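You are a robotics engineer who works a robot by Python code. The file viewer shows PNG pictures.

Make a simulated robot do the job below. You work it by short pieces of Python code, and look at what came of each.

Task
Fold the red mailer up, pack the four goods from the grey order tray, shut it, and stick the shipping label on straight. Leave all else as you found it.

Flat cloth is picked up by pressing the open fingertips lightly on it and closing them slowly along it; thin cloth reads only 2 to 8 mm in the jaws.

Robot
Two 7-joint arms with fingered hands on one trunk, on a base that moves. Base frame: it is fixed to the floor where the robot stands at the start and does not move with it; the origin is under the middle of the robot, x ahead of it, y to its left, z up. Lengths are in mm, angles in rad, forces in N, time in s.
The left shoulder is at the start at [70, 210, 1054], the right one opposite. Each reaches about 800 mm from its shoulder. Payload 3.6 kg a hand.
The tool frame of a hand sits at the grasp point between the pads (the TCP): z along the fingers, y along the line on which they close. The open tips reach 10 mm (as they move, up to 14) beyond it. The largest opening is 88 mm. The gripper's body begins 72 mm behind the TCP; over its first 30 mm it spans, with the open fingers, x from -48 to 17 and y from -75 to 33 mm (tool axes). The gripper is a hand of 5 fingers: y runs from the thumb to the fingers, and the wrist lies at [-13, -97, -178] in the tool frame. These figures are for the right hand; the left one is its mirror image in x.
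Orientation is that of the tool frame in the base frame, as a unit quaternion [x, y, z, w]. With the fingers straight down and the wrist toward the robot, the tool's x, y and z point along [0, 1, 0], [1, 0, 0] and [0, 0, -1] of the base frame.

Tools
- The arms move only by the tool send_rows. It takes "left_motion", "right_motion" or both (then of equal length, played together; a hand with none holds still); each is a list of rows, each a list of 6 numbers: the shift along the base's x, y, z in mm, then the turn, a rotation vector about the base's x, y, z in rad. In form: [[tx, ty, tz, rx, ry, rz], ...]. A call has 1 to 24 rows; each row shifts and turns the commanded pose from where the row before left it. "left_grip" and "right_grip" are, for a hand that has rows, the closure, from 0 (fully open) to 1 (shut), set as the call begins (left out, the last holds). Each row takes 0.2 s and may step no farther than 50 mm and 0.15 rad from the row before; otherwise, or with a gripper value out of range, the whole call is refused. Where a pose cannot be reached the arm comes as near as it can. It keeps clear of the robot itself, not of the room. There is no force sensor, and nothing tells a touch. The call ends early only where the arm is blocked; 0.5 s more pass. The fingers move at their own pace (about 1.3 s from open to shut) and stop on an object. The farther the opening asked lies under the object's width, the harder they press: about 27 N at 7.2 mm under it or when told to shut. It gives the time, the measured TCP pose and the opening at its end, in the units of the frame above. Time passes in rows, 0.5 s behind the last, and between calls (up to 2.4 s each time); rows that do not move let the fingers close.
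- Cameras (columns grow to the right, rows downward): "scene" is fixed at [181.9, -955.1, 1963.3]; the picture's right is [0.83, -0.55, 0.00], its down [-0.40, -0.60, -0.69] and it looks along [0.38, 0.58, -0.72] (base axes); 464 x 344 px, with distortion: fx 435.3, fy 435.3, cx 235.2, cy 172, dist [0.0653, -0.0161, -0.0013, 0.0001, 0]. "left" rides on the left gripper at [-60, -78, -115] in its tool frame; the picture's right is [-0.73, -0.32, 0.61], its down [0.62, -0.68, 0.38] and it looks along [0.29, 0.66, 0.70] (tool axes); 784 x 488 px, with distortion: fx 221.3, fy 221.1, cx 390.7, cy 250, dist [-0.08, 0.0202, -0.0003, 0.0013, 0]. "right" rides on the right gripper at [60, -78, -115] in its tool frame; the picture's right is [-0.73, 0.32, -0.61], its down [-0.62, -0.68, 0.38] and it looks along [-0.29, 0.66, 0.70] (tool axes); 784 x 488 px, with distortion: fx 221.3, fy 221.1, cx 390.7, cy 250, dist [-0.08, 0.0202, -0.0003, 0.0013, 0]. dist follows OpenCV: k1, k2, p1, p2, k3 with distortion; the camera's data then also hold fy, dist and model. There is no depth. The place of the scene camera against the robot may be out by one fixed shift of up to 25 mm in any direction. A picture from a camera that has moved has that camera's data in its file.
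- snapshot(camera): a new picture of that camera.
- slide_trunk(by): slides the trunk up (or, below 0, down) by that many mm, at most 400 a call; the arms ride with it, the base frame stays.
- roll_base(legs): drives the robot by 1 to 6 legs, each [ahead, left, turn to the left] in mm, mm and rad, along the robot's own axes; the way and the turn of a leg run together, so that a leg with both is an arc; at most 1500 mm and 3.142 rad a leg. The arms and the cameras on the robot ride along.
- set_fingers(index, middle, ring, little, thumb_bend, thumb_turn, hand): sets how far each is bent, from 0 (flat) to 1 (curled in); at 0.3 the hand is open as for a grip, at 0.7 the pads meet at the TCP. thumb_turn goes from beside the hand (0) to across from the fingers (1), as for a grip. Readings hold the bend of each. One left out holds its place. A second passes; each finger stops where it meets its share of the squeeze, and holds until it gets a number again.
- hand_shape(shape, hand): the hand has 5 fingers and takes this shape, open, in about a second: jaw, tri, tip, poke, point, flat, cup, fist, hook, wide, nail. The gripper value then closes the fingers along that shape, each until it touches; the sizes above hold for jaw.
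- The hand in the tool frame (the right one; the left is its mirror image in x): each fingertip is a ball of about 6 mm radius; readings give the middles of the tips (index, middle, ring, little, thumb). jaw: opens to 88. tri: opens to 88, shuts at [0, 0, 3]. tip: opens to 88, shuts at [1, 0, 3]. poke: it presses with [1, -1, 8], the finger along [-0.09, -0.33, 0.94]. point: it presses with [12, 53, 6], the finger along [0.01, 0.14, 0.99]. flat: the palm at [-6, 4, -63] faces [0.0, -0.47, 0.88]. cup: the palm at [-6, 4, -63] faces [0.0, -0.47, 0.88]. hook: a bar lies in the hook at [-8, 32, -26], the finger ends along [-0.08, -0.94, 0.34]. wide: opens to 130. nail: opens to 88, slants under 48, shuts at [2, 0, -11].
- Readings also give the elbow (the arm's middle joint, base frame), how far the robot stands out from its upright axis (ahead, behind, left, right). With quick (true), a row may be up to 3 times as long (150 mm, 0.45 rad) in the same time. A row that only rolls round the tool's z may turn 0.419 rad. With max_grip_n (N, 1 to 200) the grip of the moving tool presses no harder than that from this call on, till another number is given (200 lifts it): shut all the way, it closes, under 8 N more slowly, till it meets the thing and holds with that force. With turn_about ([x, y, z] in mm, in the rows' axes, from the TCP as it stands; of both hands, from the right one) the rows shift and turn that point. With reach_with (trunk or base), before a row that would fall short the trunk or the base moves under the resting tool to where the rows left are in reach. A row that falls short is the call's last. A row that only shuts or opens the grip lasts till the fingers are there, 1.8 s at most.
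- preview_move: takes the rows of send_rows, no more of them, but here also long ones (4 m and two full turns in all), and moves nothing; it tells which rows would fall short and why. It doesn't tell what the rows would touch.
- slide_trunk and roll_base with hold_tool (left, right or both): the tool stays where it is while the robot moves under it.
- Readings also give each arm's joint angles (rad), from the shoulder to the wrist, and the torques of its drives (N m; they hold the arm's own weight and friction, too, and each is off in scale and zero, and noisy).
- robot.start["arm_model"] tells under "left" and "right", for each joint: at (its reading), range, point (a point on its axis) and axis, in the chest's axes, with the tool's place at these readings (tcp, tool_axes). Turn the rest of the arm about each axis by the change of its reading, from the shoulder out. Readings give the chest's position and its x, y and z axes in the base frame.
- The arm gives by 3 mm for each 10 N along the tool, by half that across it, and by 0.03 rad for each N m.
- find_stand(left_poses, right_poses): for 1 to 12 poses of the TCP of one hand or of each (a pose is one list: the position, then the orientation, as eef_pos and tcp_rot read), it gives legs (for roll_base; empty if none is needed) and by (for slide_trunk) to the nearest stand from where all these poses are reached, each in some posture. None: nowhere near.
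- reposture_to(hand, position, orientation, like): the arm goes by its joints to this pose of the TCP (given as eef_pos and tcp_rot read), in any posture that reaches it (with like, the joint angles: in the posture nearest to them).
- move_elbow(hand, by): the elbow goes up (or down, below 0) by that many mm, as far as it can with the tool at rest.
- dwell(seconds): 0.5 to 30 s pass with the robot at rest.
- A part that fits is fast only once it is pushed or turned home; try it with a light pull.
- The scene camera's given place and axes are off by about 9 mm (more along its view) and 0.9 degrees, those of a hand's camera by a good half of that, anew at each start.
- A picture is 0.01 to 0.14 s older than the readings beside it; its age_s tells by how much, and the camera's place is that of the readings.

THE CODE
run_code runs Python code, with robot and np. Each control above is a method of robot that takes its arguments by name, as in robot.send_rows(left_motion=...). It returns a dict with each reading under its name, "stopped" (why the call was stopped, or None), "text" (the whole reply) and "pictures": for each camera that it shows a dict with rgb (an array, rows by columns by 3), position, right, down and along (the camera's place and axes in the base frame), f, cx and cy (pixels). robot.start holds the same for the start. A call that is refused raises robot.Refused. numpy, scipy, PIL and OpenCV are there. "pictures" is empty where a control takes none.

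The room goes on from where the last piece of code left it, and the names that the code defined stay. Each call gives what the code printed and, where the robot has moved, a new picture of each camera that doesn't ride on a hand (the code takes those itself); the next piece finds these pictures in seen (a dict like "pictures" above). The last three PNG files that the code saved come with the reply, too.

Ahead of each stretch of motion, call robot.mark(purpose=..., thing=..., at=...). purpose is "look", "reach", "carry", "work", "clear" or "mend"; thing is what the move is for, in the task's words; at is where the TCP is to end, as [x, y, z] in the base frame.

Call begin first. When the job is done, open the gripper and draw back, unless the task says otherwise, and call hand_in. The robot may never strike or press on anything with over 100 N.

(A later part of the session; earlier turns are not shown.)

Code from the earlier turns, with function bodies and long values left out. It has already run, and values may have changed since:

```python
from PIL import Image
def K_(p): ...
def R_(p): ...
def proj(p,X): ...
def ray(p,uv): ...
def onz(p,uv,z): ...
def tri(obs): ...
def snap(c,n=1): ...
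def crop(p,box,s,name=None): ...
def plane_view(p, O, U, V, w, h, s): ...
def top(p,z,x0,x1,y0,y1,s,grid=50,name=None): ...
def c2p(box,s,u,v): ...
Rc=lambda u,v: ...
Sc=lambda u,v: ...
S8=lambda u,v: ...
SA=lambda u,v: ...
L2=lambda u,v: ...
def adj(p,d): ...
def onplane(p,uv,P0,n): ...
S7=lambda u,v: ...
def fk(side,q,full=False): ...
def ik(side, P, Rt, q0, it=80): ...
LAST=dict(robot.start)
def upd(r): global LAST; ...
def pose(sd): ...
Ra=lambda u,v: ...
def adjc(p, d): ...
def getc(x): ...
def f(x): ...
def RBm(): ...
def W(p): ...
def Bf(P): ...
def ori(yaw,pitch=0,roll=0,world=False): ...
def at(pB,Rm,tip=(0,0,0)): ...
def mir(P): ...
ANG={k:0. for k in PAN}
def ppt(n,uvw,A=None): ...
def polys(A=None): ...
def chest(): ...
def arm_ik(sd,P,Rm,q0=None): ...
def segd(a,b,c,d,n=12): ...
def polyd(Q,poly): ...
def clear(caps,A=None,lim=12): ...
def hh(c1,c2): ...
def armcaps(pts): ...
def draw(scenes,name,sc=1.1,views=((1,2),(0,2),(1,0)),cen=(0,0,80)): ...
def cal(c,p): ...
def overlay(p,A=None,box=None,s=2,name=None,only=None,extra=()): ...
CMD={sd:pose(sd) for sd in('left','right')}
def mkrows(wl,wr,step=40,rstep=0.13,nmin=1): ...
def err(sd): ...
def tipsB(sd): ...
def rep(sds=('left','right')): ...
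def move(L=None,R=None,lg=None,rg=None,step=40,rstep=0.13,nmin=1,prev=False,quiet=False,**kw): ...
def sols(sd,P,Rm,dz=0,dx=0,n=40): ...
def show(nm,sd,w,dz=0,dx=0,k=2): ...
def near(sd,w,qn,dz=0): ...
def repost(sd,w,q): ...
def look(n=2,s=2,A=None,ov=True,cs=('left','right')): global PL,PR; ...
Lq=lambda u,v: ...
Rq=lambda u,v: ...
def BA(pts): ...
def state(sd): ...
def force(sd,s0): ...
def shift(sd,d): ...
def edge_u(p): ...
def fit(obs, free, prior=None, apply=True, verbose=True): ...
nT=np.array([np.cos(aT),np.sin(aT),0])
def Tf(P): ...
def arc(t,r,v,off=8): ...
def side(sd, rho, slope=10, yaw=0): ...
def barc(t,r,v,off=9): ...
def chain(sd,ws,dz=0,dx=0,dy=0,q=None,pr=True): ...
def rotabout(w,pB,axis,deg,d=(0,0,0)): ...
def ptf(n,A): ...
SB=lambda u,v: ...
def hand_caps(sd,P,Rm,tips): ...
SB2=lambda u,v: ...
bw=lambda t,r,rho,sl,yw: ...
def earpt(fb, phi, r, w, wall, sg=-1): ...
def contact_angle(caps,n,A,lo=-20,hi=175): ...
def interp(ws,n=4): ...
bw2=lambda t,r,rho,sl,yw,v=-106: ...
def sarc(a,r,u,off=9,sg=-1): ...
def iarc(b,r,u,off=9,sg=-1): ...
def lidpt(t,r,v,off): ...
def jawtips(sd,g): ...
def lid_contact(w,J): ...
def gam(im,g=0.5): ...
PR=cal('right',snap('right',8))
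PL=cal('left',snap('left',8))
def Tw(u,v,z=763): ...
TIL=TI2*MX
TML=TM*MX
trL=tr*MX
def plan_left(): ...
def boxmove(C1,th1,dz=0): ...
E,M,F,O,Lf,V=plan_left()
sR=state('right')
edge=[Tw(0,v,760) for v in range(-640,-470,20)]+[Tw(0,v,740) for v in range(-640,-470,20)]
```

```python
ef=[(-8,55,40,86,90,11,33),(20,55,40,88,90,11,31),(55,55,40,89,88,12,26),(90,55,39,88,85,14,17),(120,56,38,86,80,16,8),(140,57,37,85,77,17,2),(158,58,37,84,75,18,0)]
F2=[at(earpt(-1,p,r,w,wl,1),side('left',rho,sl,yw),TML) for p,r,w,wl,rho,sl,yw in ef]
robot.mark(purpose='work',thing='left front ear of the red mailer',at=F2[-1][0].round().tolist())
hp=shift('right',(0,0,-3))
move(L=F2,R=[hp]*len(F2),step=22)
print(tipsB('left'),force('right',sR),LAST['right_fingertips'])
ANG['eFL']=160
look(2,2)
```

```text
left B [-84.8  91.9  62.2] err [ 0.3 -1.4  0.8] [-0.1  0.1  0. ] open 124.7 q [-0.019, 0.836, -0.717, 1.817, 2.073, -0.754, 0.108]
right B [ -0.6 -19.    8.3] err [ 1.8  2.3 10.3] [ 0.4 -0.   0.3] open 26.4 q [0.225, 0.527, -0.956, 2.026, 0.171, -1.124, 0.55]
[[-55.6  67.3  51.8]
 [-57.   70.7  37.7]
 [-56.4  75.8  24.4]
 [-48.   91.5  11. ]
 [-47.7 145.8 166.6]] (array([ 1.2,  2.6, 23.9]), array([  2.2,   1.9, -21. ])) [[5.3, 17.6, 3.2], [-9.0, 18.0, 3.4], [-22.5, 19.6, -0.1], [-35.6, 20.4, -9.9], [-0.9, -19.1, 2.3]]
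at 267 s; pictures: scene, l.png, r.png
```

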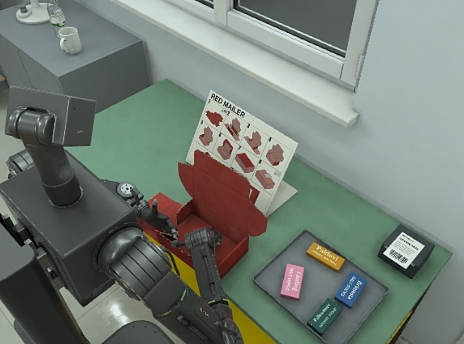

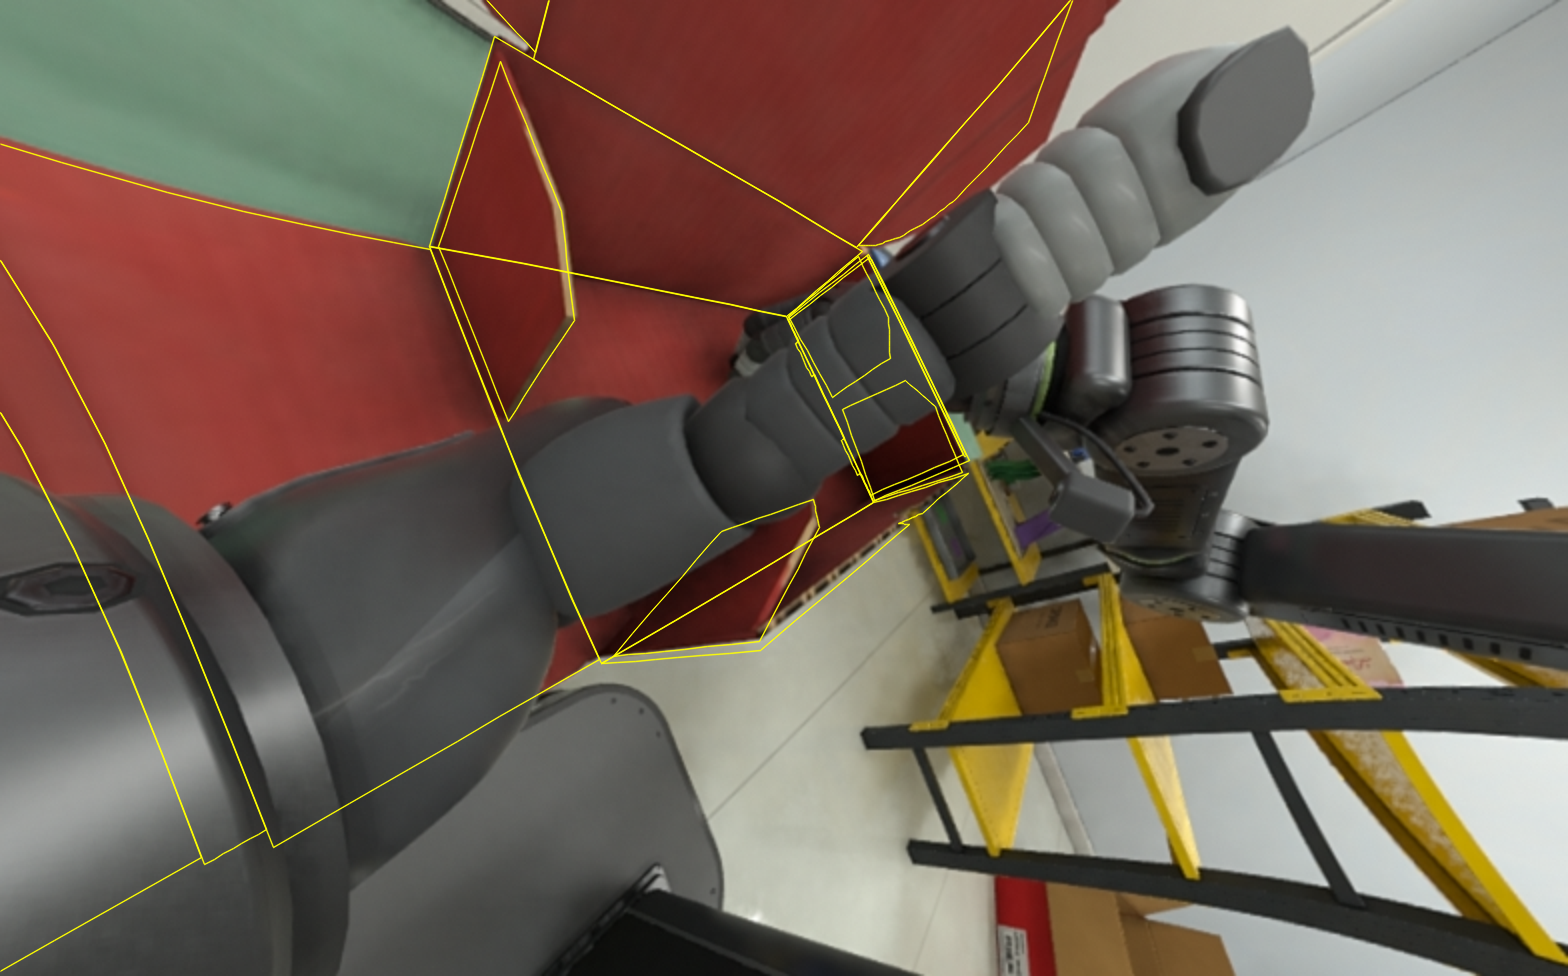

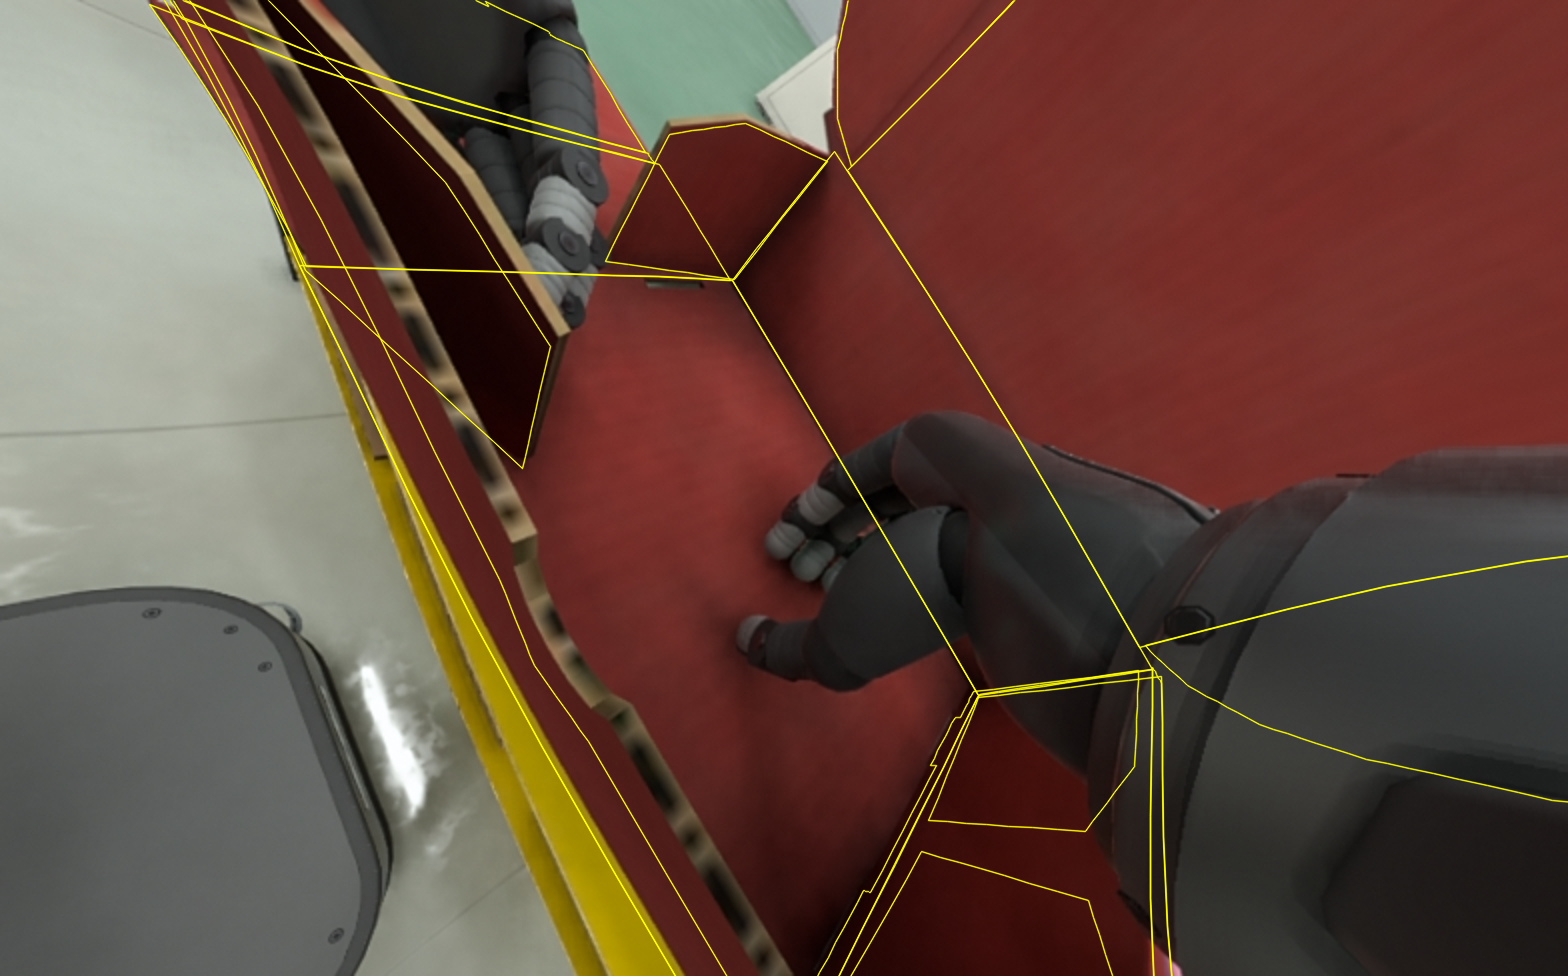

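```python
def slab(caps):
    out=[]
    for nm,a,b,r in caps:
        P=a+(b-a)*np.linspace(0,1,9)[:,None]; tu=Tf(P)[:,0]; z=P[:,2]
        du=np.maximum(0,-tu); dz=np.maximum(0,np.maximum(z-760,700-z))
        out.append((round(float((np.hypot(du,dz)-r).min())),nm))
    return sorted(out)[:3]
O=[at((-42,108,39),side('left',78,16,2),TML),at((-25,160,42),side('left',82,13,8),TML),at((-48,298,58),side('left',95,10,20),TIL),at((-74,320,25),side('left',95,9,28),TIL),at((-70,312,-20),side('left',95,8,30),TIL),at((-64,268,-20),side('left',95,8,30),TIL)]
lf=[(4,143,-64,98,8,30),(18,143,-62,106,9,27),(36,143,-50,125,10,18),(54,143,-36,148,12,9),(72,143,-22,168,15,4),(88,143,-12,180,18,0)]
Lf=[at(sarc(a,r,u,9,1),side('left',rho,sl,yw),TIL) for a,r,u,rho,sl,yw in lf]
A2=dict(ANG); A2['eFL']=90
for w in interp([CMD['left']]+O+Lf[:3],3):
    c=hand_caps('left',*w,trL); print(Bf(w[0]+w[1]@TIL).round(),slab(c),{k:v for k,v in clear(c,A2,lim=6).items() if k[1]!='table'})
out=chain('left',O+Lf,pr=False); print([round(float(o[3]),2) for o in out],[round(float(o[1]),1) for o in out])
```

```text
[-50.  80.  52.] [(8, 't3'), (12, 'f3'), (18, 'palm')] {('t3', 'base'): 5, ('f0', 'eFL'): -5, ('f1', 'eFL'): -6, ('t1', 'eFL'): 6, ('f2', 'eFL'): -6, ('t2', 'eFL'): -1, ('f3', 'eFL'): 3, ('t3', 'eFL'): -6}
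[-45.  92.  53.] [(9, 't3'), (12, 'f3'), (18, 'palm')] {('t3', 'base'): 6, ('f0', 'eFL'): -6, ('t0', 'eFL'): -3, ('f1', 'eFL'): -7, ('t1', 'eFL'): -6, ('f2', 'eFL'): -1, ('t2', 'eFL'): -6, ('t3', 'eFL'): -5}
[-40. 104.  53.] [(9, 't3'), (13, 'f3'), (18, 'palm')] {('f0', 'eFL'): 2, ('t0', 'eFL'): -5, ('f1', 'eFL'): 5, ('t1', 'eFL'): -6, ('t2', 'eFL'): -5, ('t3', 'eFL'): 0}
[-34. 122.  54.] [(10, 't3'), (13, 'f3'), (18, 'palm')] {('t0', 'eFL'): -5, ('t1', 'eFL'): -2, ('t2', 'eFL'): 2}
[-29. 139.  55.] [(11, 't3'), (14, 'f3'), (18, 'palm')] {}
[-24. 157.  57.] [(12, 't3'), (15, 'f3'), (18, 'palm')] {}
[-31. 204.  57.] [(13, 't3'), (17, 'f3'), (19, 'palm')] {}
[-40. 251.  57.] [(14, 't3'), (18, 'f3'), (19, 'palm')] {}
[-48. 298.  58.] [(16, 't3'), (20, 'f3'), (22, 'palm')] {}
[-57. 305.  47.] [(5, 't3'), (9, 'f3'), (18, 't2')] {}
[-65. 313.  36.] [(6, 't3'), (8, 'f3'), (12, 'f2')] {}
[-74. 320.  25.] [(13, 'f2'), (15, 't2'), (17, 't3')] {}
[-73. 317.  10.] [(11, 'f1'), (11, 'f2'), (13, 't1')] {}
[-71. 315.  -5.] [(10, 'f1'), (10, 'f2'), (11, 't1')] {}
[-70. 312. -20.] [(9, 'f1'), (9, 'f2'), (10, 't1')] {}
[-68. 297. -20.] [(5, 'f1'), (6, 'f2'), (7, 't1')] {}
[-66. 283. -20.] [(2, 'f1'), (2, 'f2'), (4, 't1')] {}
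[-64. 268. -20.] [(-1, 'f1'), (-1, 'f2'), (0, 't1')] {}
[-64. 268. -13.] [(-1, 'f1'), (-1, 'f2'), (0, 't1')] {('t0', 'inL'): 2}
[-64. 268.  -6.] [(-2, 'f1'), (-2, 'f2'), (0, 't1')] {('f0', 'inL'): 5, ('t0', 'inL'): -5}
[-64. 268.   1.] [(-2, 'f1'), (-2, 'f2'), (0, 't1')] {('t0', 'inL'): -3, ('t1', 'inL'): 4}
[-63. 266.  13.] [(-5, 'f2'), (-3, 't2'), (-2, 't3')] {('t1', 'inL'): -6, ('t2', 'inL'): 5}
[-63. 265.  24.] [(-4, 't3'), (-2, 'f3'), (0, 't2')] {('t1', 'inL'): 3, ('t2', 'inL'): -6}
[-62. 263.  36.] [(-2, 't3'), (4, 'f3'), (8, 't2')] {('t2', 'inL'): 4, ('t3', 'inL'): -4}
[-58. 257.  50.] [(15, 't3'), (22, 'palm'), (23, 'f3')] {}
[-54. 251.  63.] [(33, 't3'), (38, 'palm'), (38, 't2')] {}
[-50. 245.  77.] [(51, 't3'), (54, 't2'), (57, 'palm')] {}
[0.57, 0.49, 0.24, 0.19, 0.18, 0.26, 0.25, 0.28, 0.37, 0.31, 0.32, 0.31] [0.0, 0.1, 0.0, 0.1, 0.0, 0.0, 0.0, 0.0, 0.0, 0.0, 0.0, 0.0]
at 267 s; pictures: none, as the robot has not moved
```

```python
O=[at((-42,108,39),side('left',78,16,2),TML),at((-25,160,43),side('left',80,13,8),TML),at((-52,296,60),side('left',80,10,22),TIL),at((-78,318,28),side('left',76,9,30),TIL),at((-73,312,-19),side('left',74,8,32),TIL),at((-67,270,-19),side('left',74,8,32),TIL)]
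lf=[(4,145,-67,75,8,32),(20,145,-66,90,9,29),(37,144,-54,118,10,20),(54,143,-38,146,12,9),(72,143,-22,168,15,4),(88,143,-12,180,18,0)]
Lf=[at(sarc(a,r,u,9,1),side('left',rho,sl,yw),TIL) for a,r,u,rho,sl,yw in lf]
for w in interp(O[1:]+Lf[:3],3):
    c=hand_caps('left',*w,trL); print(Bf(w[0]+w[1]@TIL).round(),Bf(w[0]+w[1]@TML).round(),slab(c),{k:v for k,v in clear(c,A2,lim=6).items() if k[1]!='table'})
out=chain('left',O+Lf,pr=False); print([round(float(o[3]),2) for o in out],[round(float(o[1]),1) for o in out])
```

```text
[-33. 203.  58.] [-35. 206.  44.] [(13, 't3'), (15, 'f3'), (18, 'palm')] {}
[-42. 250.  59.] [-44. 252.  45.] [(14, 't3'), (15, 'f3'), (19, 'palm')] {}
[-52. 296.  60.] [-54. 298.  45.] [(15, 't3'), (16, 'f3'), (27, 'f2')] {}
[-61. 303.  49.] [-63. 305.  35.] [(14, 't3'), (16, 'f3'), (18, 'f2')] {}
[-69. 311.  39.] [-72. 312.  24.] [(18, 'f2'), (19, 't2'), (23, 'f1')] {}
[-78. 318.  28.] [-81. 319.  13.] [(26, 'f1'), (27, 'f2'), (27, 't1')] {}
[-76. 316.  12.] [-80. 316.  -2.] [(22, 'f1'), (23, 't1'), (24, 'f0')] {}
[-75. 314.  -3.] [-78. 314. -18.] [(20, 'f0'), (20, 'f1'), (21, 't0')] {}
[-73. 312. -19.] [-77. 312. -34.] [(19, 'f0'), (19, 'f1'), (20, 't0')] {}
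[-71. 298. -19.] [-75. 298. -34.] [(15, 'f0'), (16, 'f1'), (17, 't0')] {}
[-69. 284. -19.] [-73. 284. -34.] [(12, 'f0'), (13, 'f1'), (14, 't0')] {}
[-67. 270. -19.] [-71. 270. -34.] [(9, 'f0'), (10, 'f1'), (10, 't0')] {}
[-67. 270. -12.] [-70. 270. -27.] [(9, 'f0'), (10, 'f1'), (10, 't0')] {('t0', 'inL'): 3}
[-67. 270.  -6.] [-70. 270. -20.] [(9, 'f0'), (10, 'f1'), (10, 't0')] {('t0', 'inL'): -4}
[-67. 270.   1.] [-70. 270. -13.] [(9, 'f0'), (9, 'f1'), (10, 't0')] {('t0', 'inL'): -4}
[-66. 268.  15.] [-69. 269.  -0.] [(6, 'f1'), (8, 't1'), (10, 'f2')] {('t1', 'inL'): -5}
[-66. 266.  28.] [-67. 268.  13.] [(6, 'f2'), (8, 't2'), (12, 'f1')] {('t2', 'inL'): -6}
[-66. 264.  41.] [-66. 266.  26.] [(8, 't3'), (12, 'f3'), (14, 'f2')] {('t3', 'inL'): -5}
[-61. 258.  54.] [-59. 261.  40.] [(14, 't3'), (19, 'f3'), (25, 't2')] {}
[-57. 251.  67.] [-53. 256.  54.] [(31, 't3'), (37, 'palm'), (38, 'f3')] {}
[-54. 245.  79.] [-47. 250.  67.] [(49, 't3'), (54, 'palm'), (54, 't2')] {}
[0.57, 0.5, 0.15, 0.09, 0.12, 0.15, 0.13, 0.19, 0.36, 0.32, 0.31, 0.31] [0.0, 0.1, 0.1, 0.1, 0.0, 0.0, 0.0, 0.0, 0.1, 0.1, 0.0, 0.0]
at 267 s; pictures: none, as the robot has not moved
```

```python
O[-1]=at((-65,270,-19),side('left',76,8,32),TIL)
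robot.mark(purpose='reach',thing='left side wall of the red mailer',at=O[-1][0].round().tolist())
move(L=O,step=34)
ANG['eFL']=88
print(tipsB('left'),force('right',sR))
look(2,2)
```

```text
left B [-103.   274.5  -13. ] err [ 2.2 -2.2  0.8] [ 0.2  0.1 -0. ] open 124.7 q [-0.534, 0.579, -0.014, 1.347, 2.461, -1.114, -0.496]
[[ -64.4  267.9  -18.6]
 [ -66.8  268.   -32.8]
 [ -66.6  271.   -47.1]
 [ -66.2  286.9  -62.7]
 [-110.3  353.2   81.6]] (array([-0.4, -0.7, 25.2]), array([  3.7,   0.8, -21.1]))
at 271 s; pictures: scene, l.png, r.png
```

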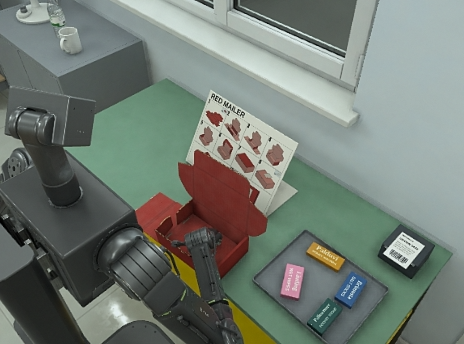

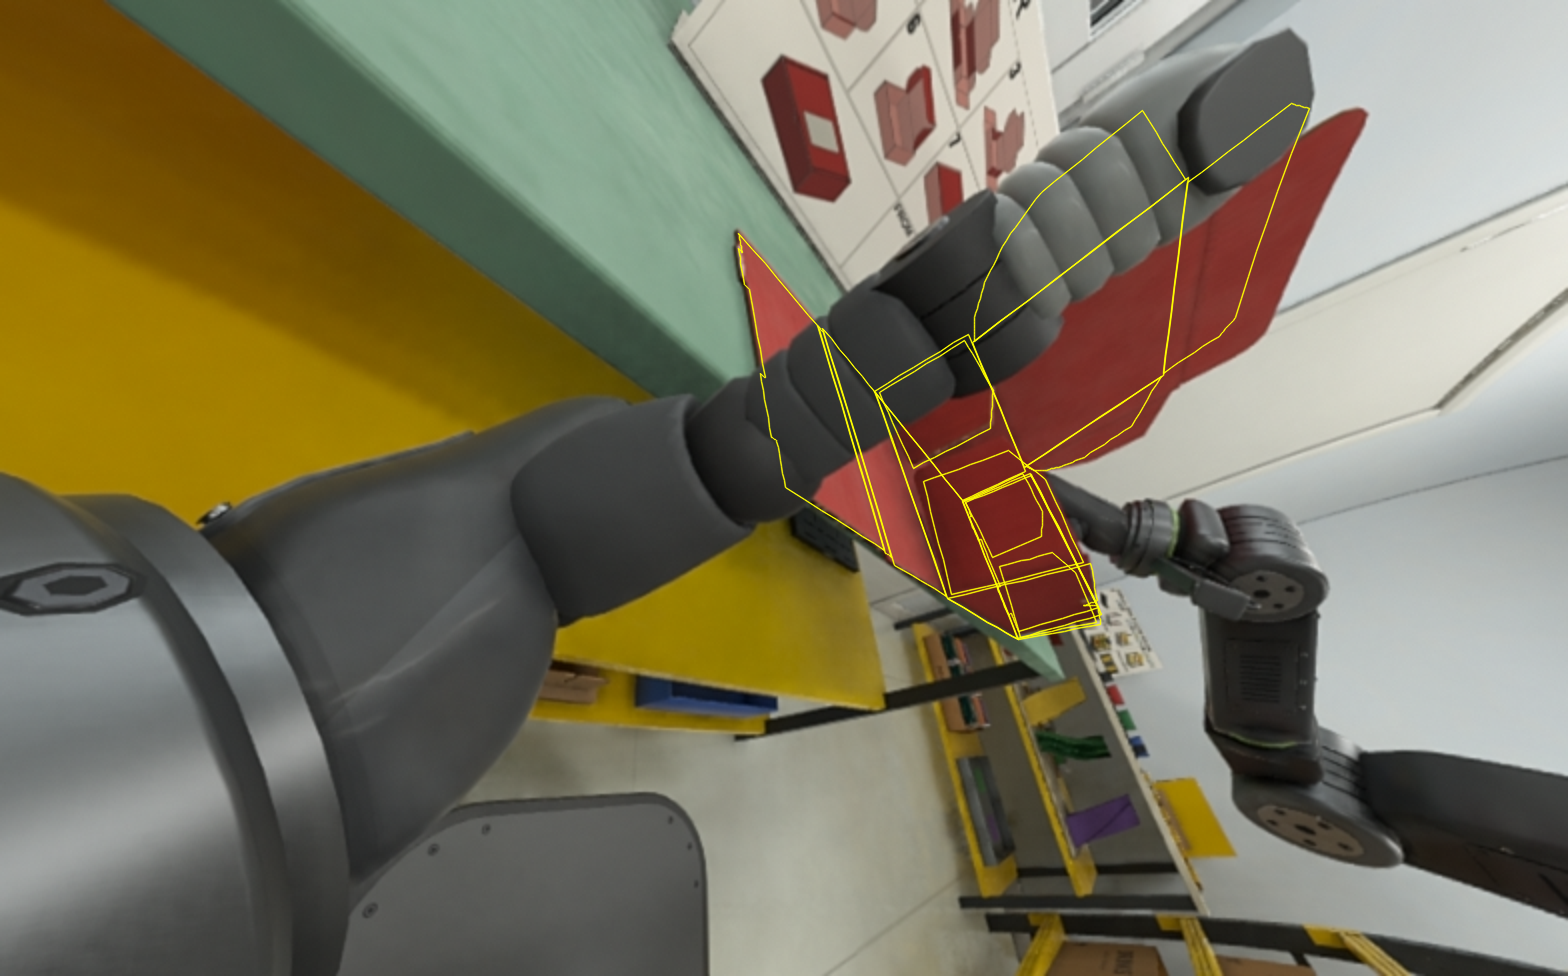

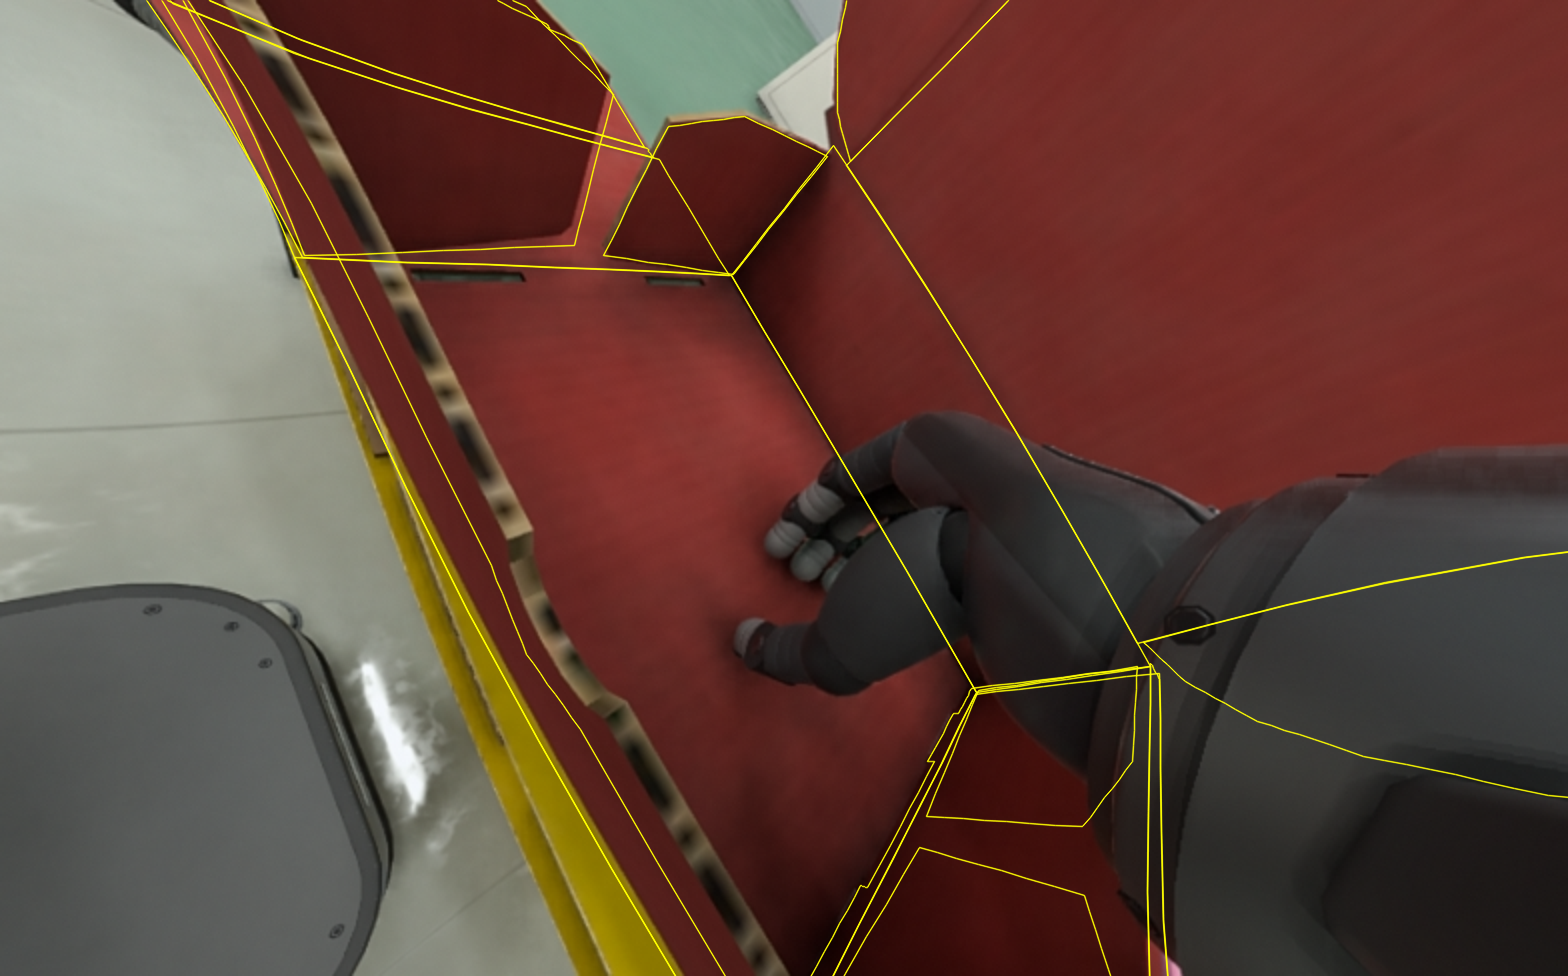

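```python
fit([(PL,L2(1366,116),'tuck',(391,96)),(PL,L2(1268,332),'tuck',(391,-96)),(PR,L2(610,77),'eFL',(-141,200)),(PR,L2(570,234),'eFL',(-87,200))],['lid','eFL','front'])
lf=[(4,145,-65,77,8,32),(20,145,-65,91,9,29),(37,144,-54,118,10,20),(54,143,-38,146,12,9),(72,143,-22,168,15,4)]
Lf=[at(sarc(a,r,u,9,1),side('left',rho,sl,yw),TIL) for a,r,u,rho,sl,yw in lf]
robot.mark(purpose='work',thing='left side wall of the red mailer',at=W((0,121,30)).round().tolist())
move(L=Lf,step=25)
ANG['outL']=72; ANG['eFL']=88; ANG['eBL']=89
print(tipsB('left'),force('right',sR))
look(2,2)
```

```text
{'lid': -1.8, 'eFL': 85.9, 'front': 83.5} res [0.7 3.1 2.5 0.5]
left B [-22.6 210.  112.3] err [ 2.2 -1.6  1.5] [ 0.2 -0.1  0. ] open 125.1 q [-0.225, 0.777, -0.037, 1.862, 2.046, -1.201, -1.302]
[[ -19.5  176.8  133.6]
 [  -4.7  176.4  133.5]
 [   9.2  178.3  134.3]
 [  26.   189.1  145.4]
 [-112.2  275.8  165.5]] (array([-2.5, -1.4, 26.4]), array([  2.5,   0.8, -20.6]))
at 275 s; pictures: scene, l.png, r.png
```

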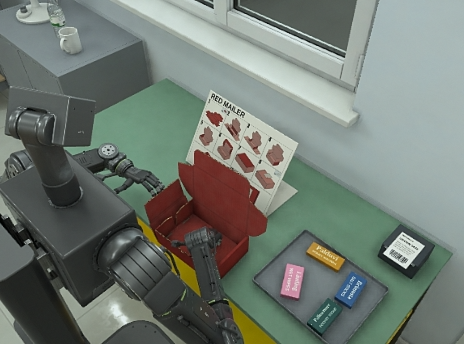

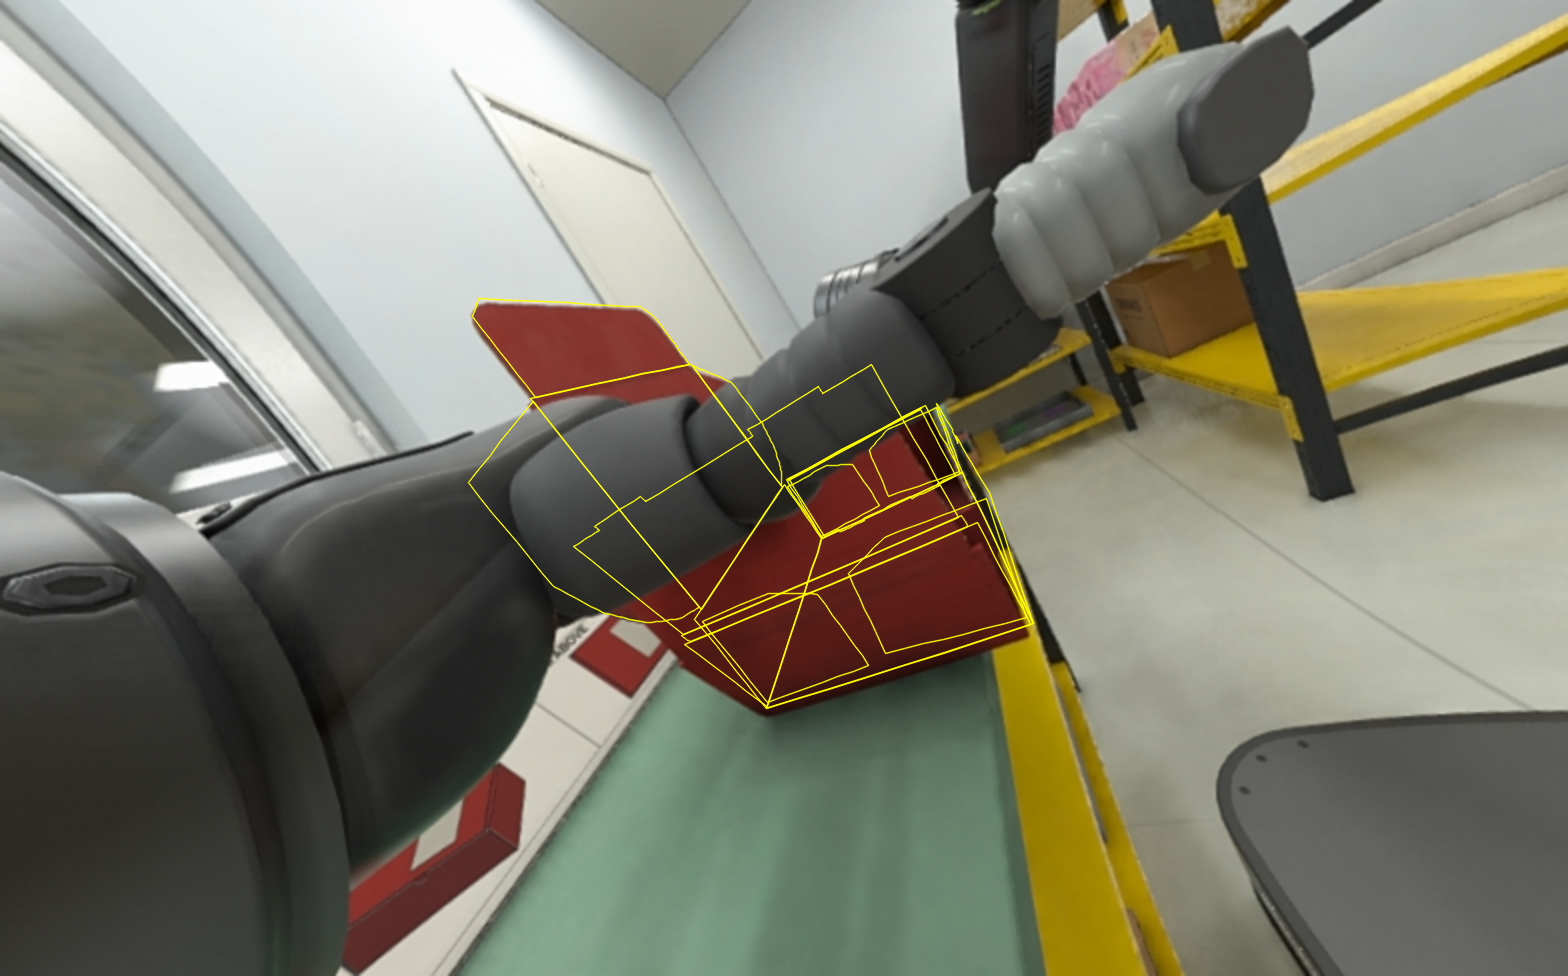

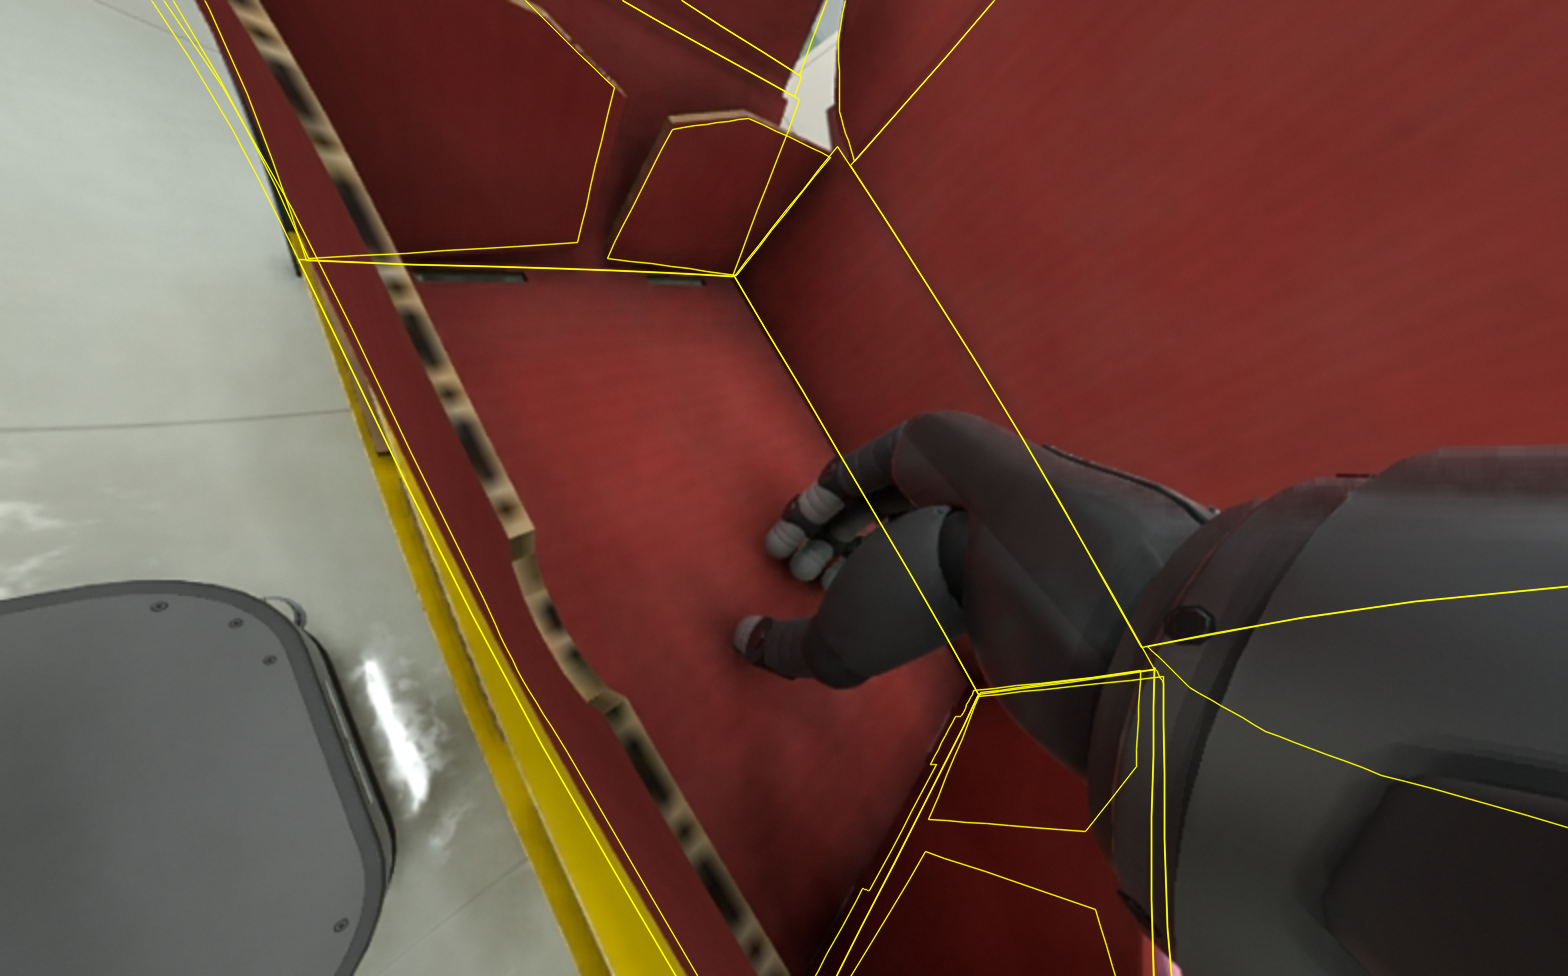

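```python
V=[at(sarc(88,147,-12,9,1),side('left',180,18,0),TIL)]+[at(iarc(b,r,-9,9,1),ori(-90,p),TIL) for b,r,p in [(22,64,30),(45,62,26),(65,57,21),(79,50,17)]]
for w in V: print(Bf(w[0]+w[1]@TIL).round(), hh(hand_caps('right',*pose('right'),LAST['right_fingertips']),hand_caps('left',*w,jawtips('left',0.2))), {k:v for k,v in clear(hand_caps('left',*w,jawtips('left',0.2)),lim=15).items() if k[1] in('duL','lid','back')})
out=chain('left',V,pr=False); print([round(float(o[3]),2) for o in out],[round(float(o[1]),1) for o in out])
move(L=V[:1],lg=0.2,step=12,rstep=0.06)
move(L=V[1:],step=16)
ANG.update(outL=92,spL=40,inL=38)
print(tipsB('left'),force('right',sR))
look(2,2)
```

```text
[-12. 139. 147.] (142, 'cam', 't0') {}
[ -9. 107. 148.] (118, 'cam', 't0') {}
[ -9.  84. 134.] (93, 'palm', 't1') {}
[ -9.  72. 114.] (73, 'palm', 't1') {}
[-9. 71. 99.] (66, 'palm', 't1') {}
[0.21, 0.27, 0.3, 0.3, 0.29] [0.0, 0.0, 0.0, 0.0, 0.0]
left B [ -4.5 173.7 128.1] err [ 1.5 -0.3  1.5] [ 0.  -0.1  0.1] open 71.5 q [-0.066, 0.768, -0.164, 1.922, 1.936, -1.187, -1.351]
left B [ -1.1 109.3  93.4] err [ 1.9 -1.6  2.2] [-0.1 -0.1  0.2] open 70.2 q [0.157, 0.705, -0.492, 2.009, 1.435, -1.124, -0.948]
[[ -6.1  69.1 102.6]
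 [  7.6  67.  102.8]
 [ 22.4  70.1 105.9]
 [ 33.7  73.9 117.3]
 [ -1.8 148.9  79. ]] (array([-3.3, -1.9, 26.5]), array([  2.3,   1.2, -20.6]))
at 278 s; pictures: scene, l.png, r.png
```

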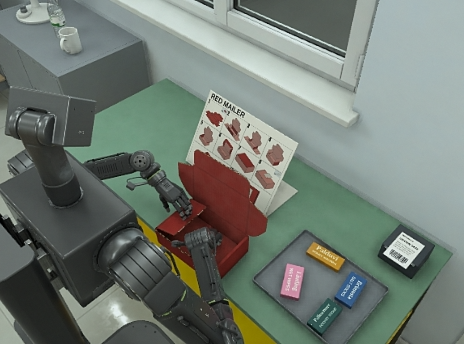

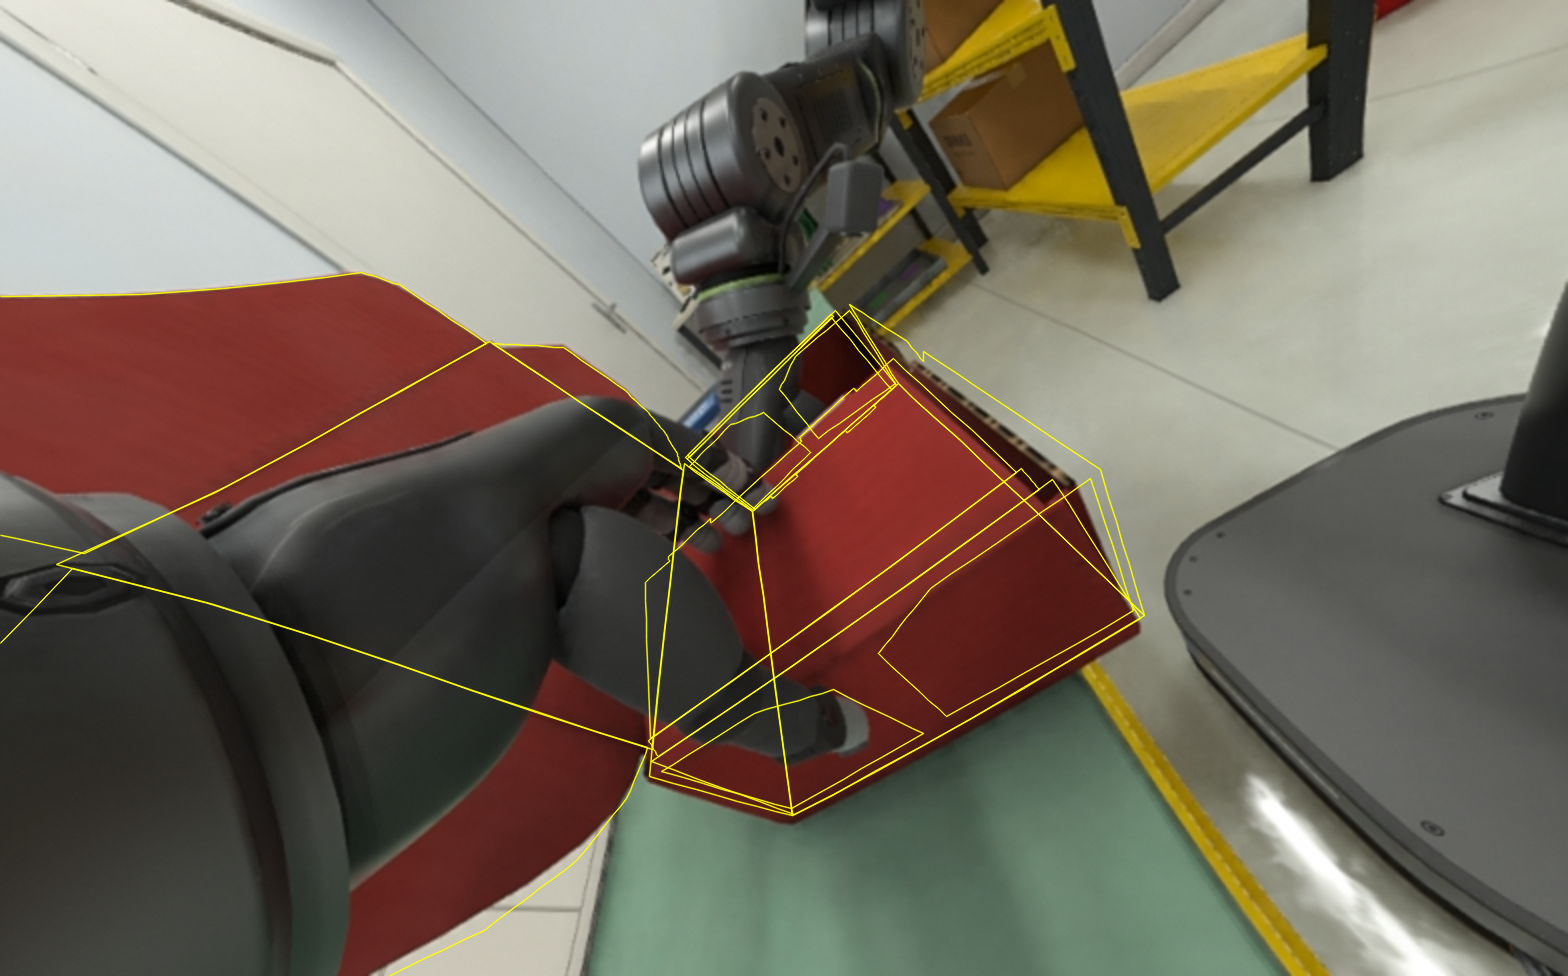

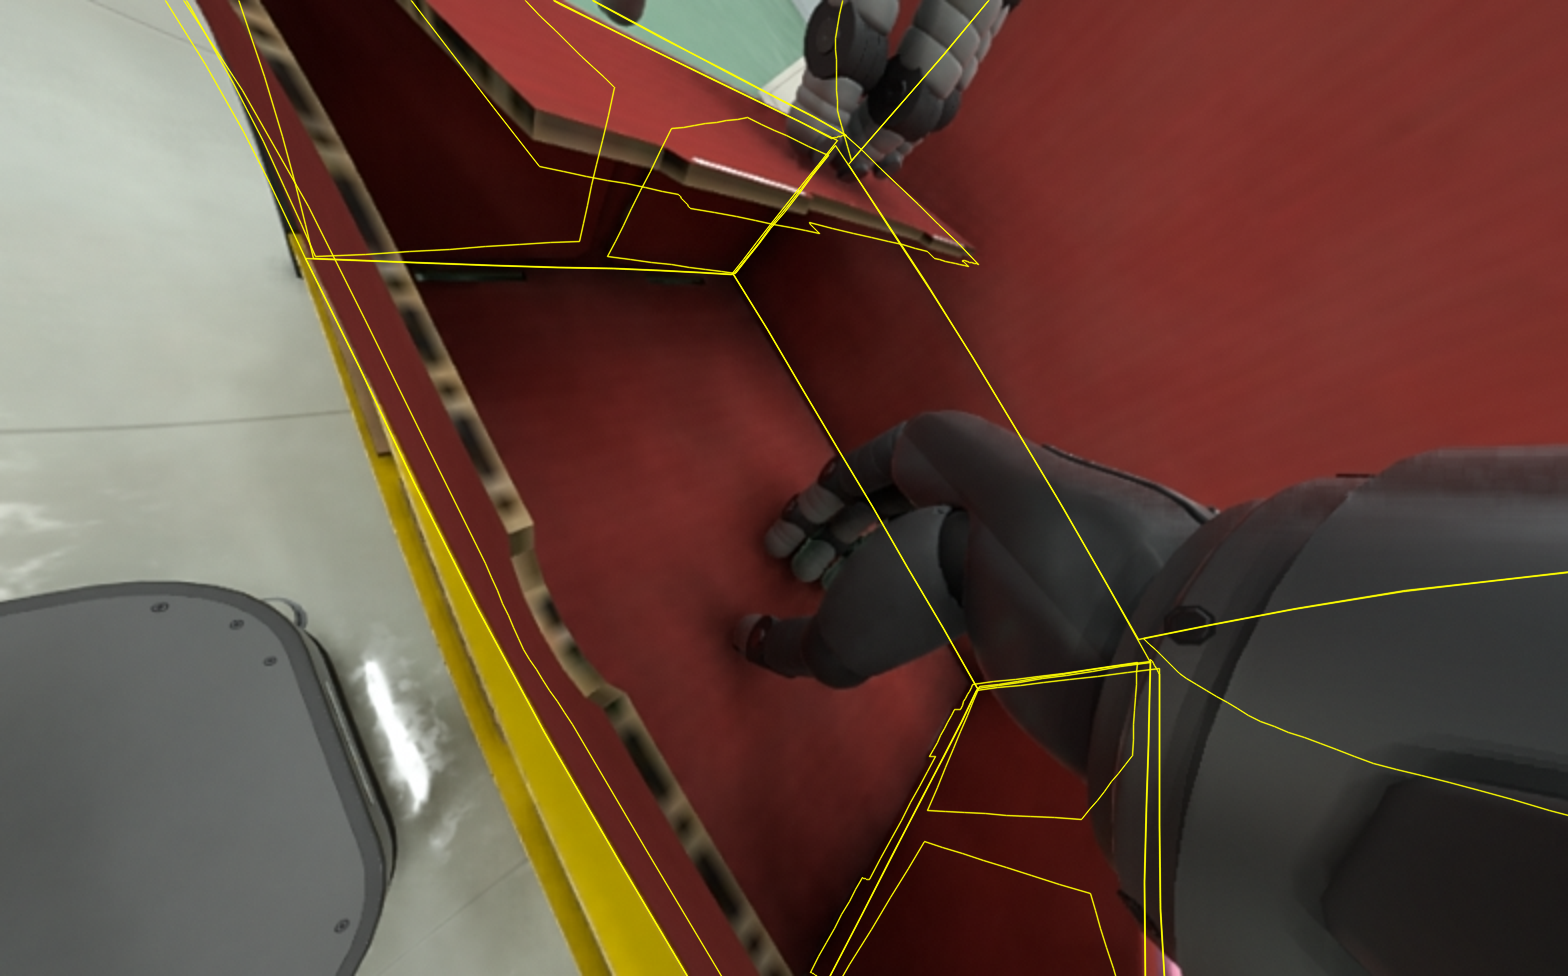

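```python
PR=cal('right',snap('right',8)); PL=cal('left',snap('left',4))
im=crop(PR,(100,0,500,200),4); Image.fromarray(np.clip((np.array(im)[...,0]/255.)**0.5*400,0,255).astype(np.uint8)).save('a.png')
crop(PL,(400,130,620,350),5,'b.png');
```

```text
at 278 s; pictures: a.png, b.png
```

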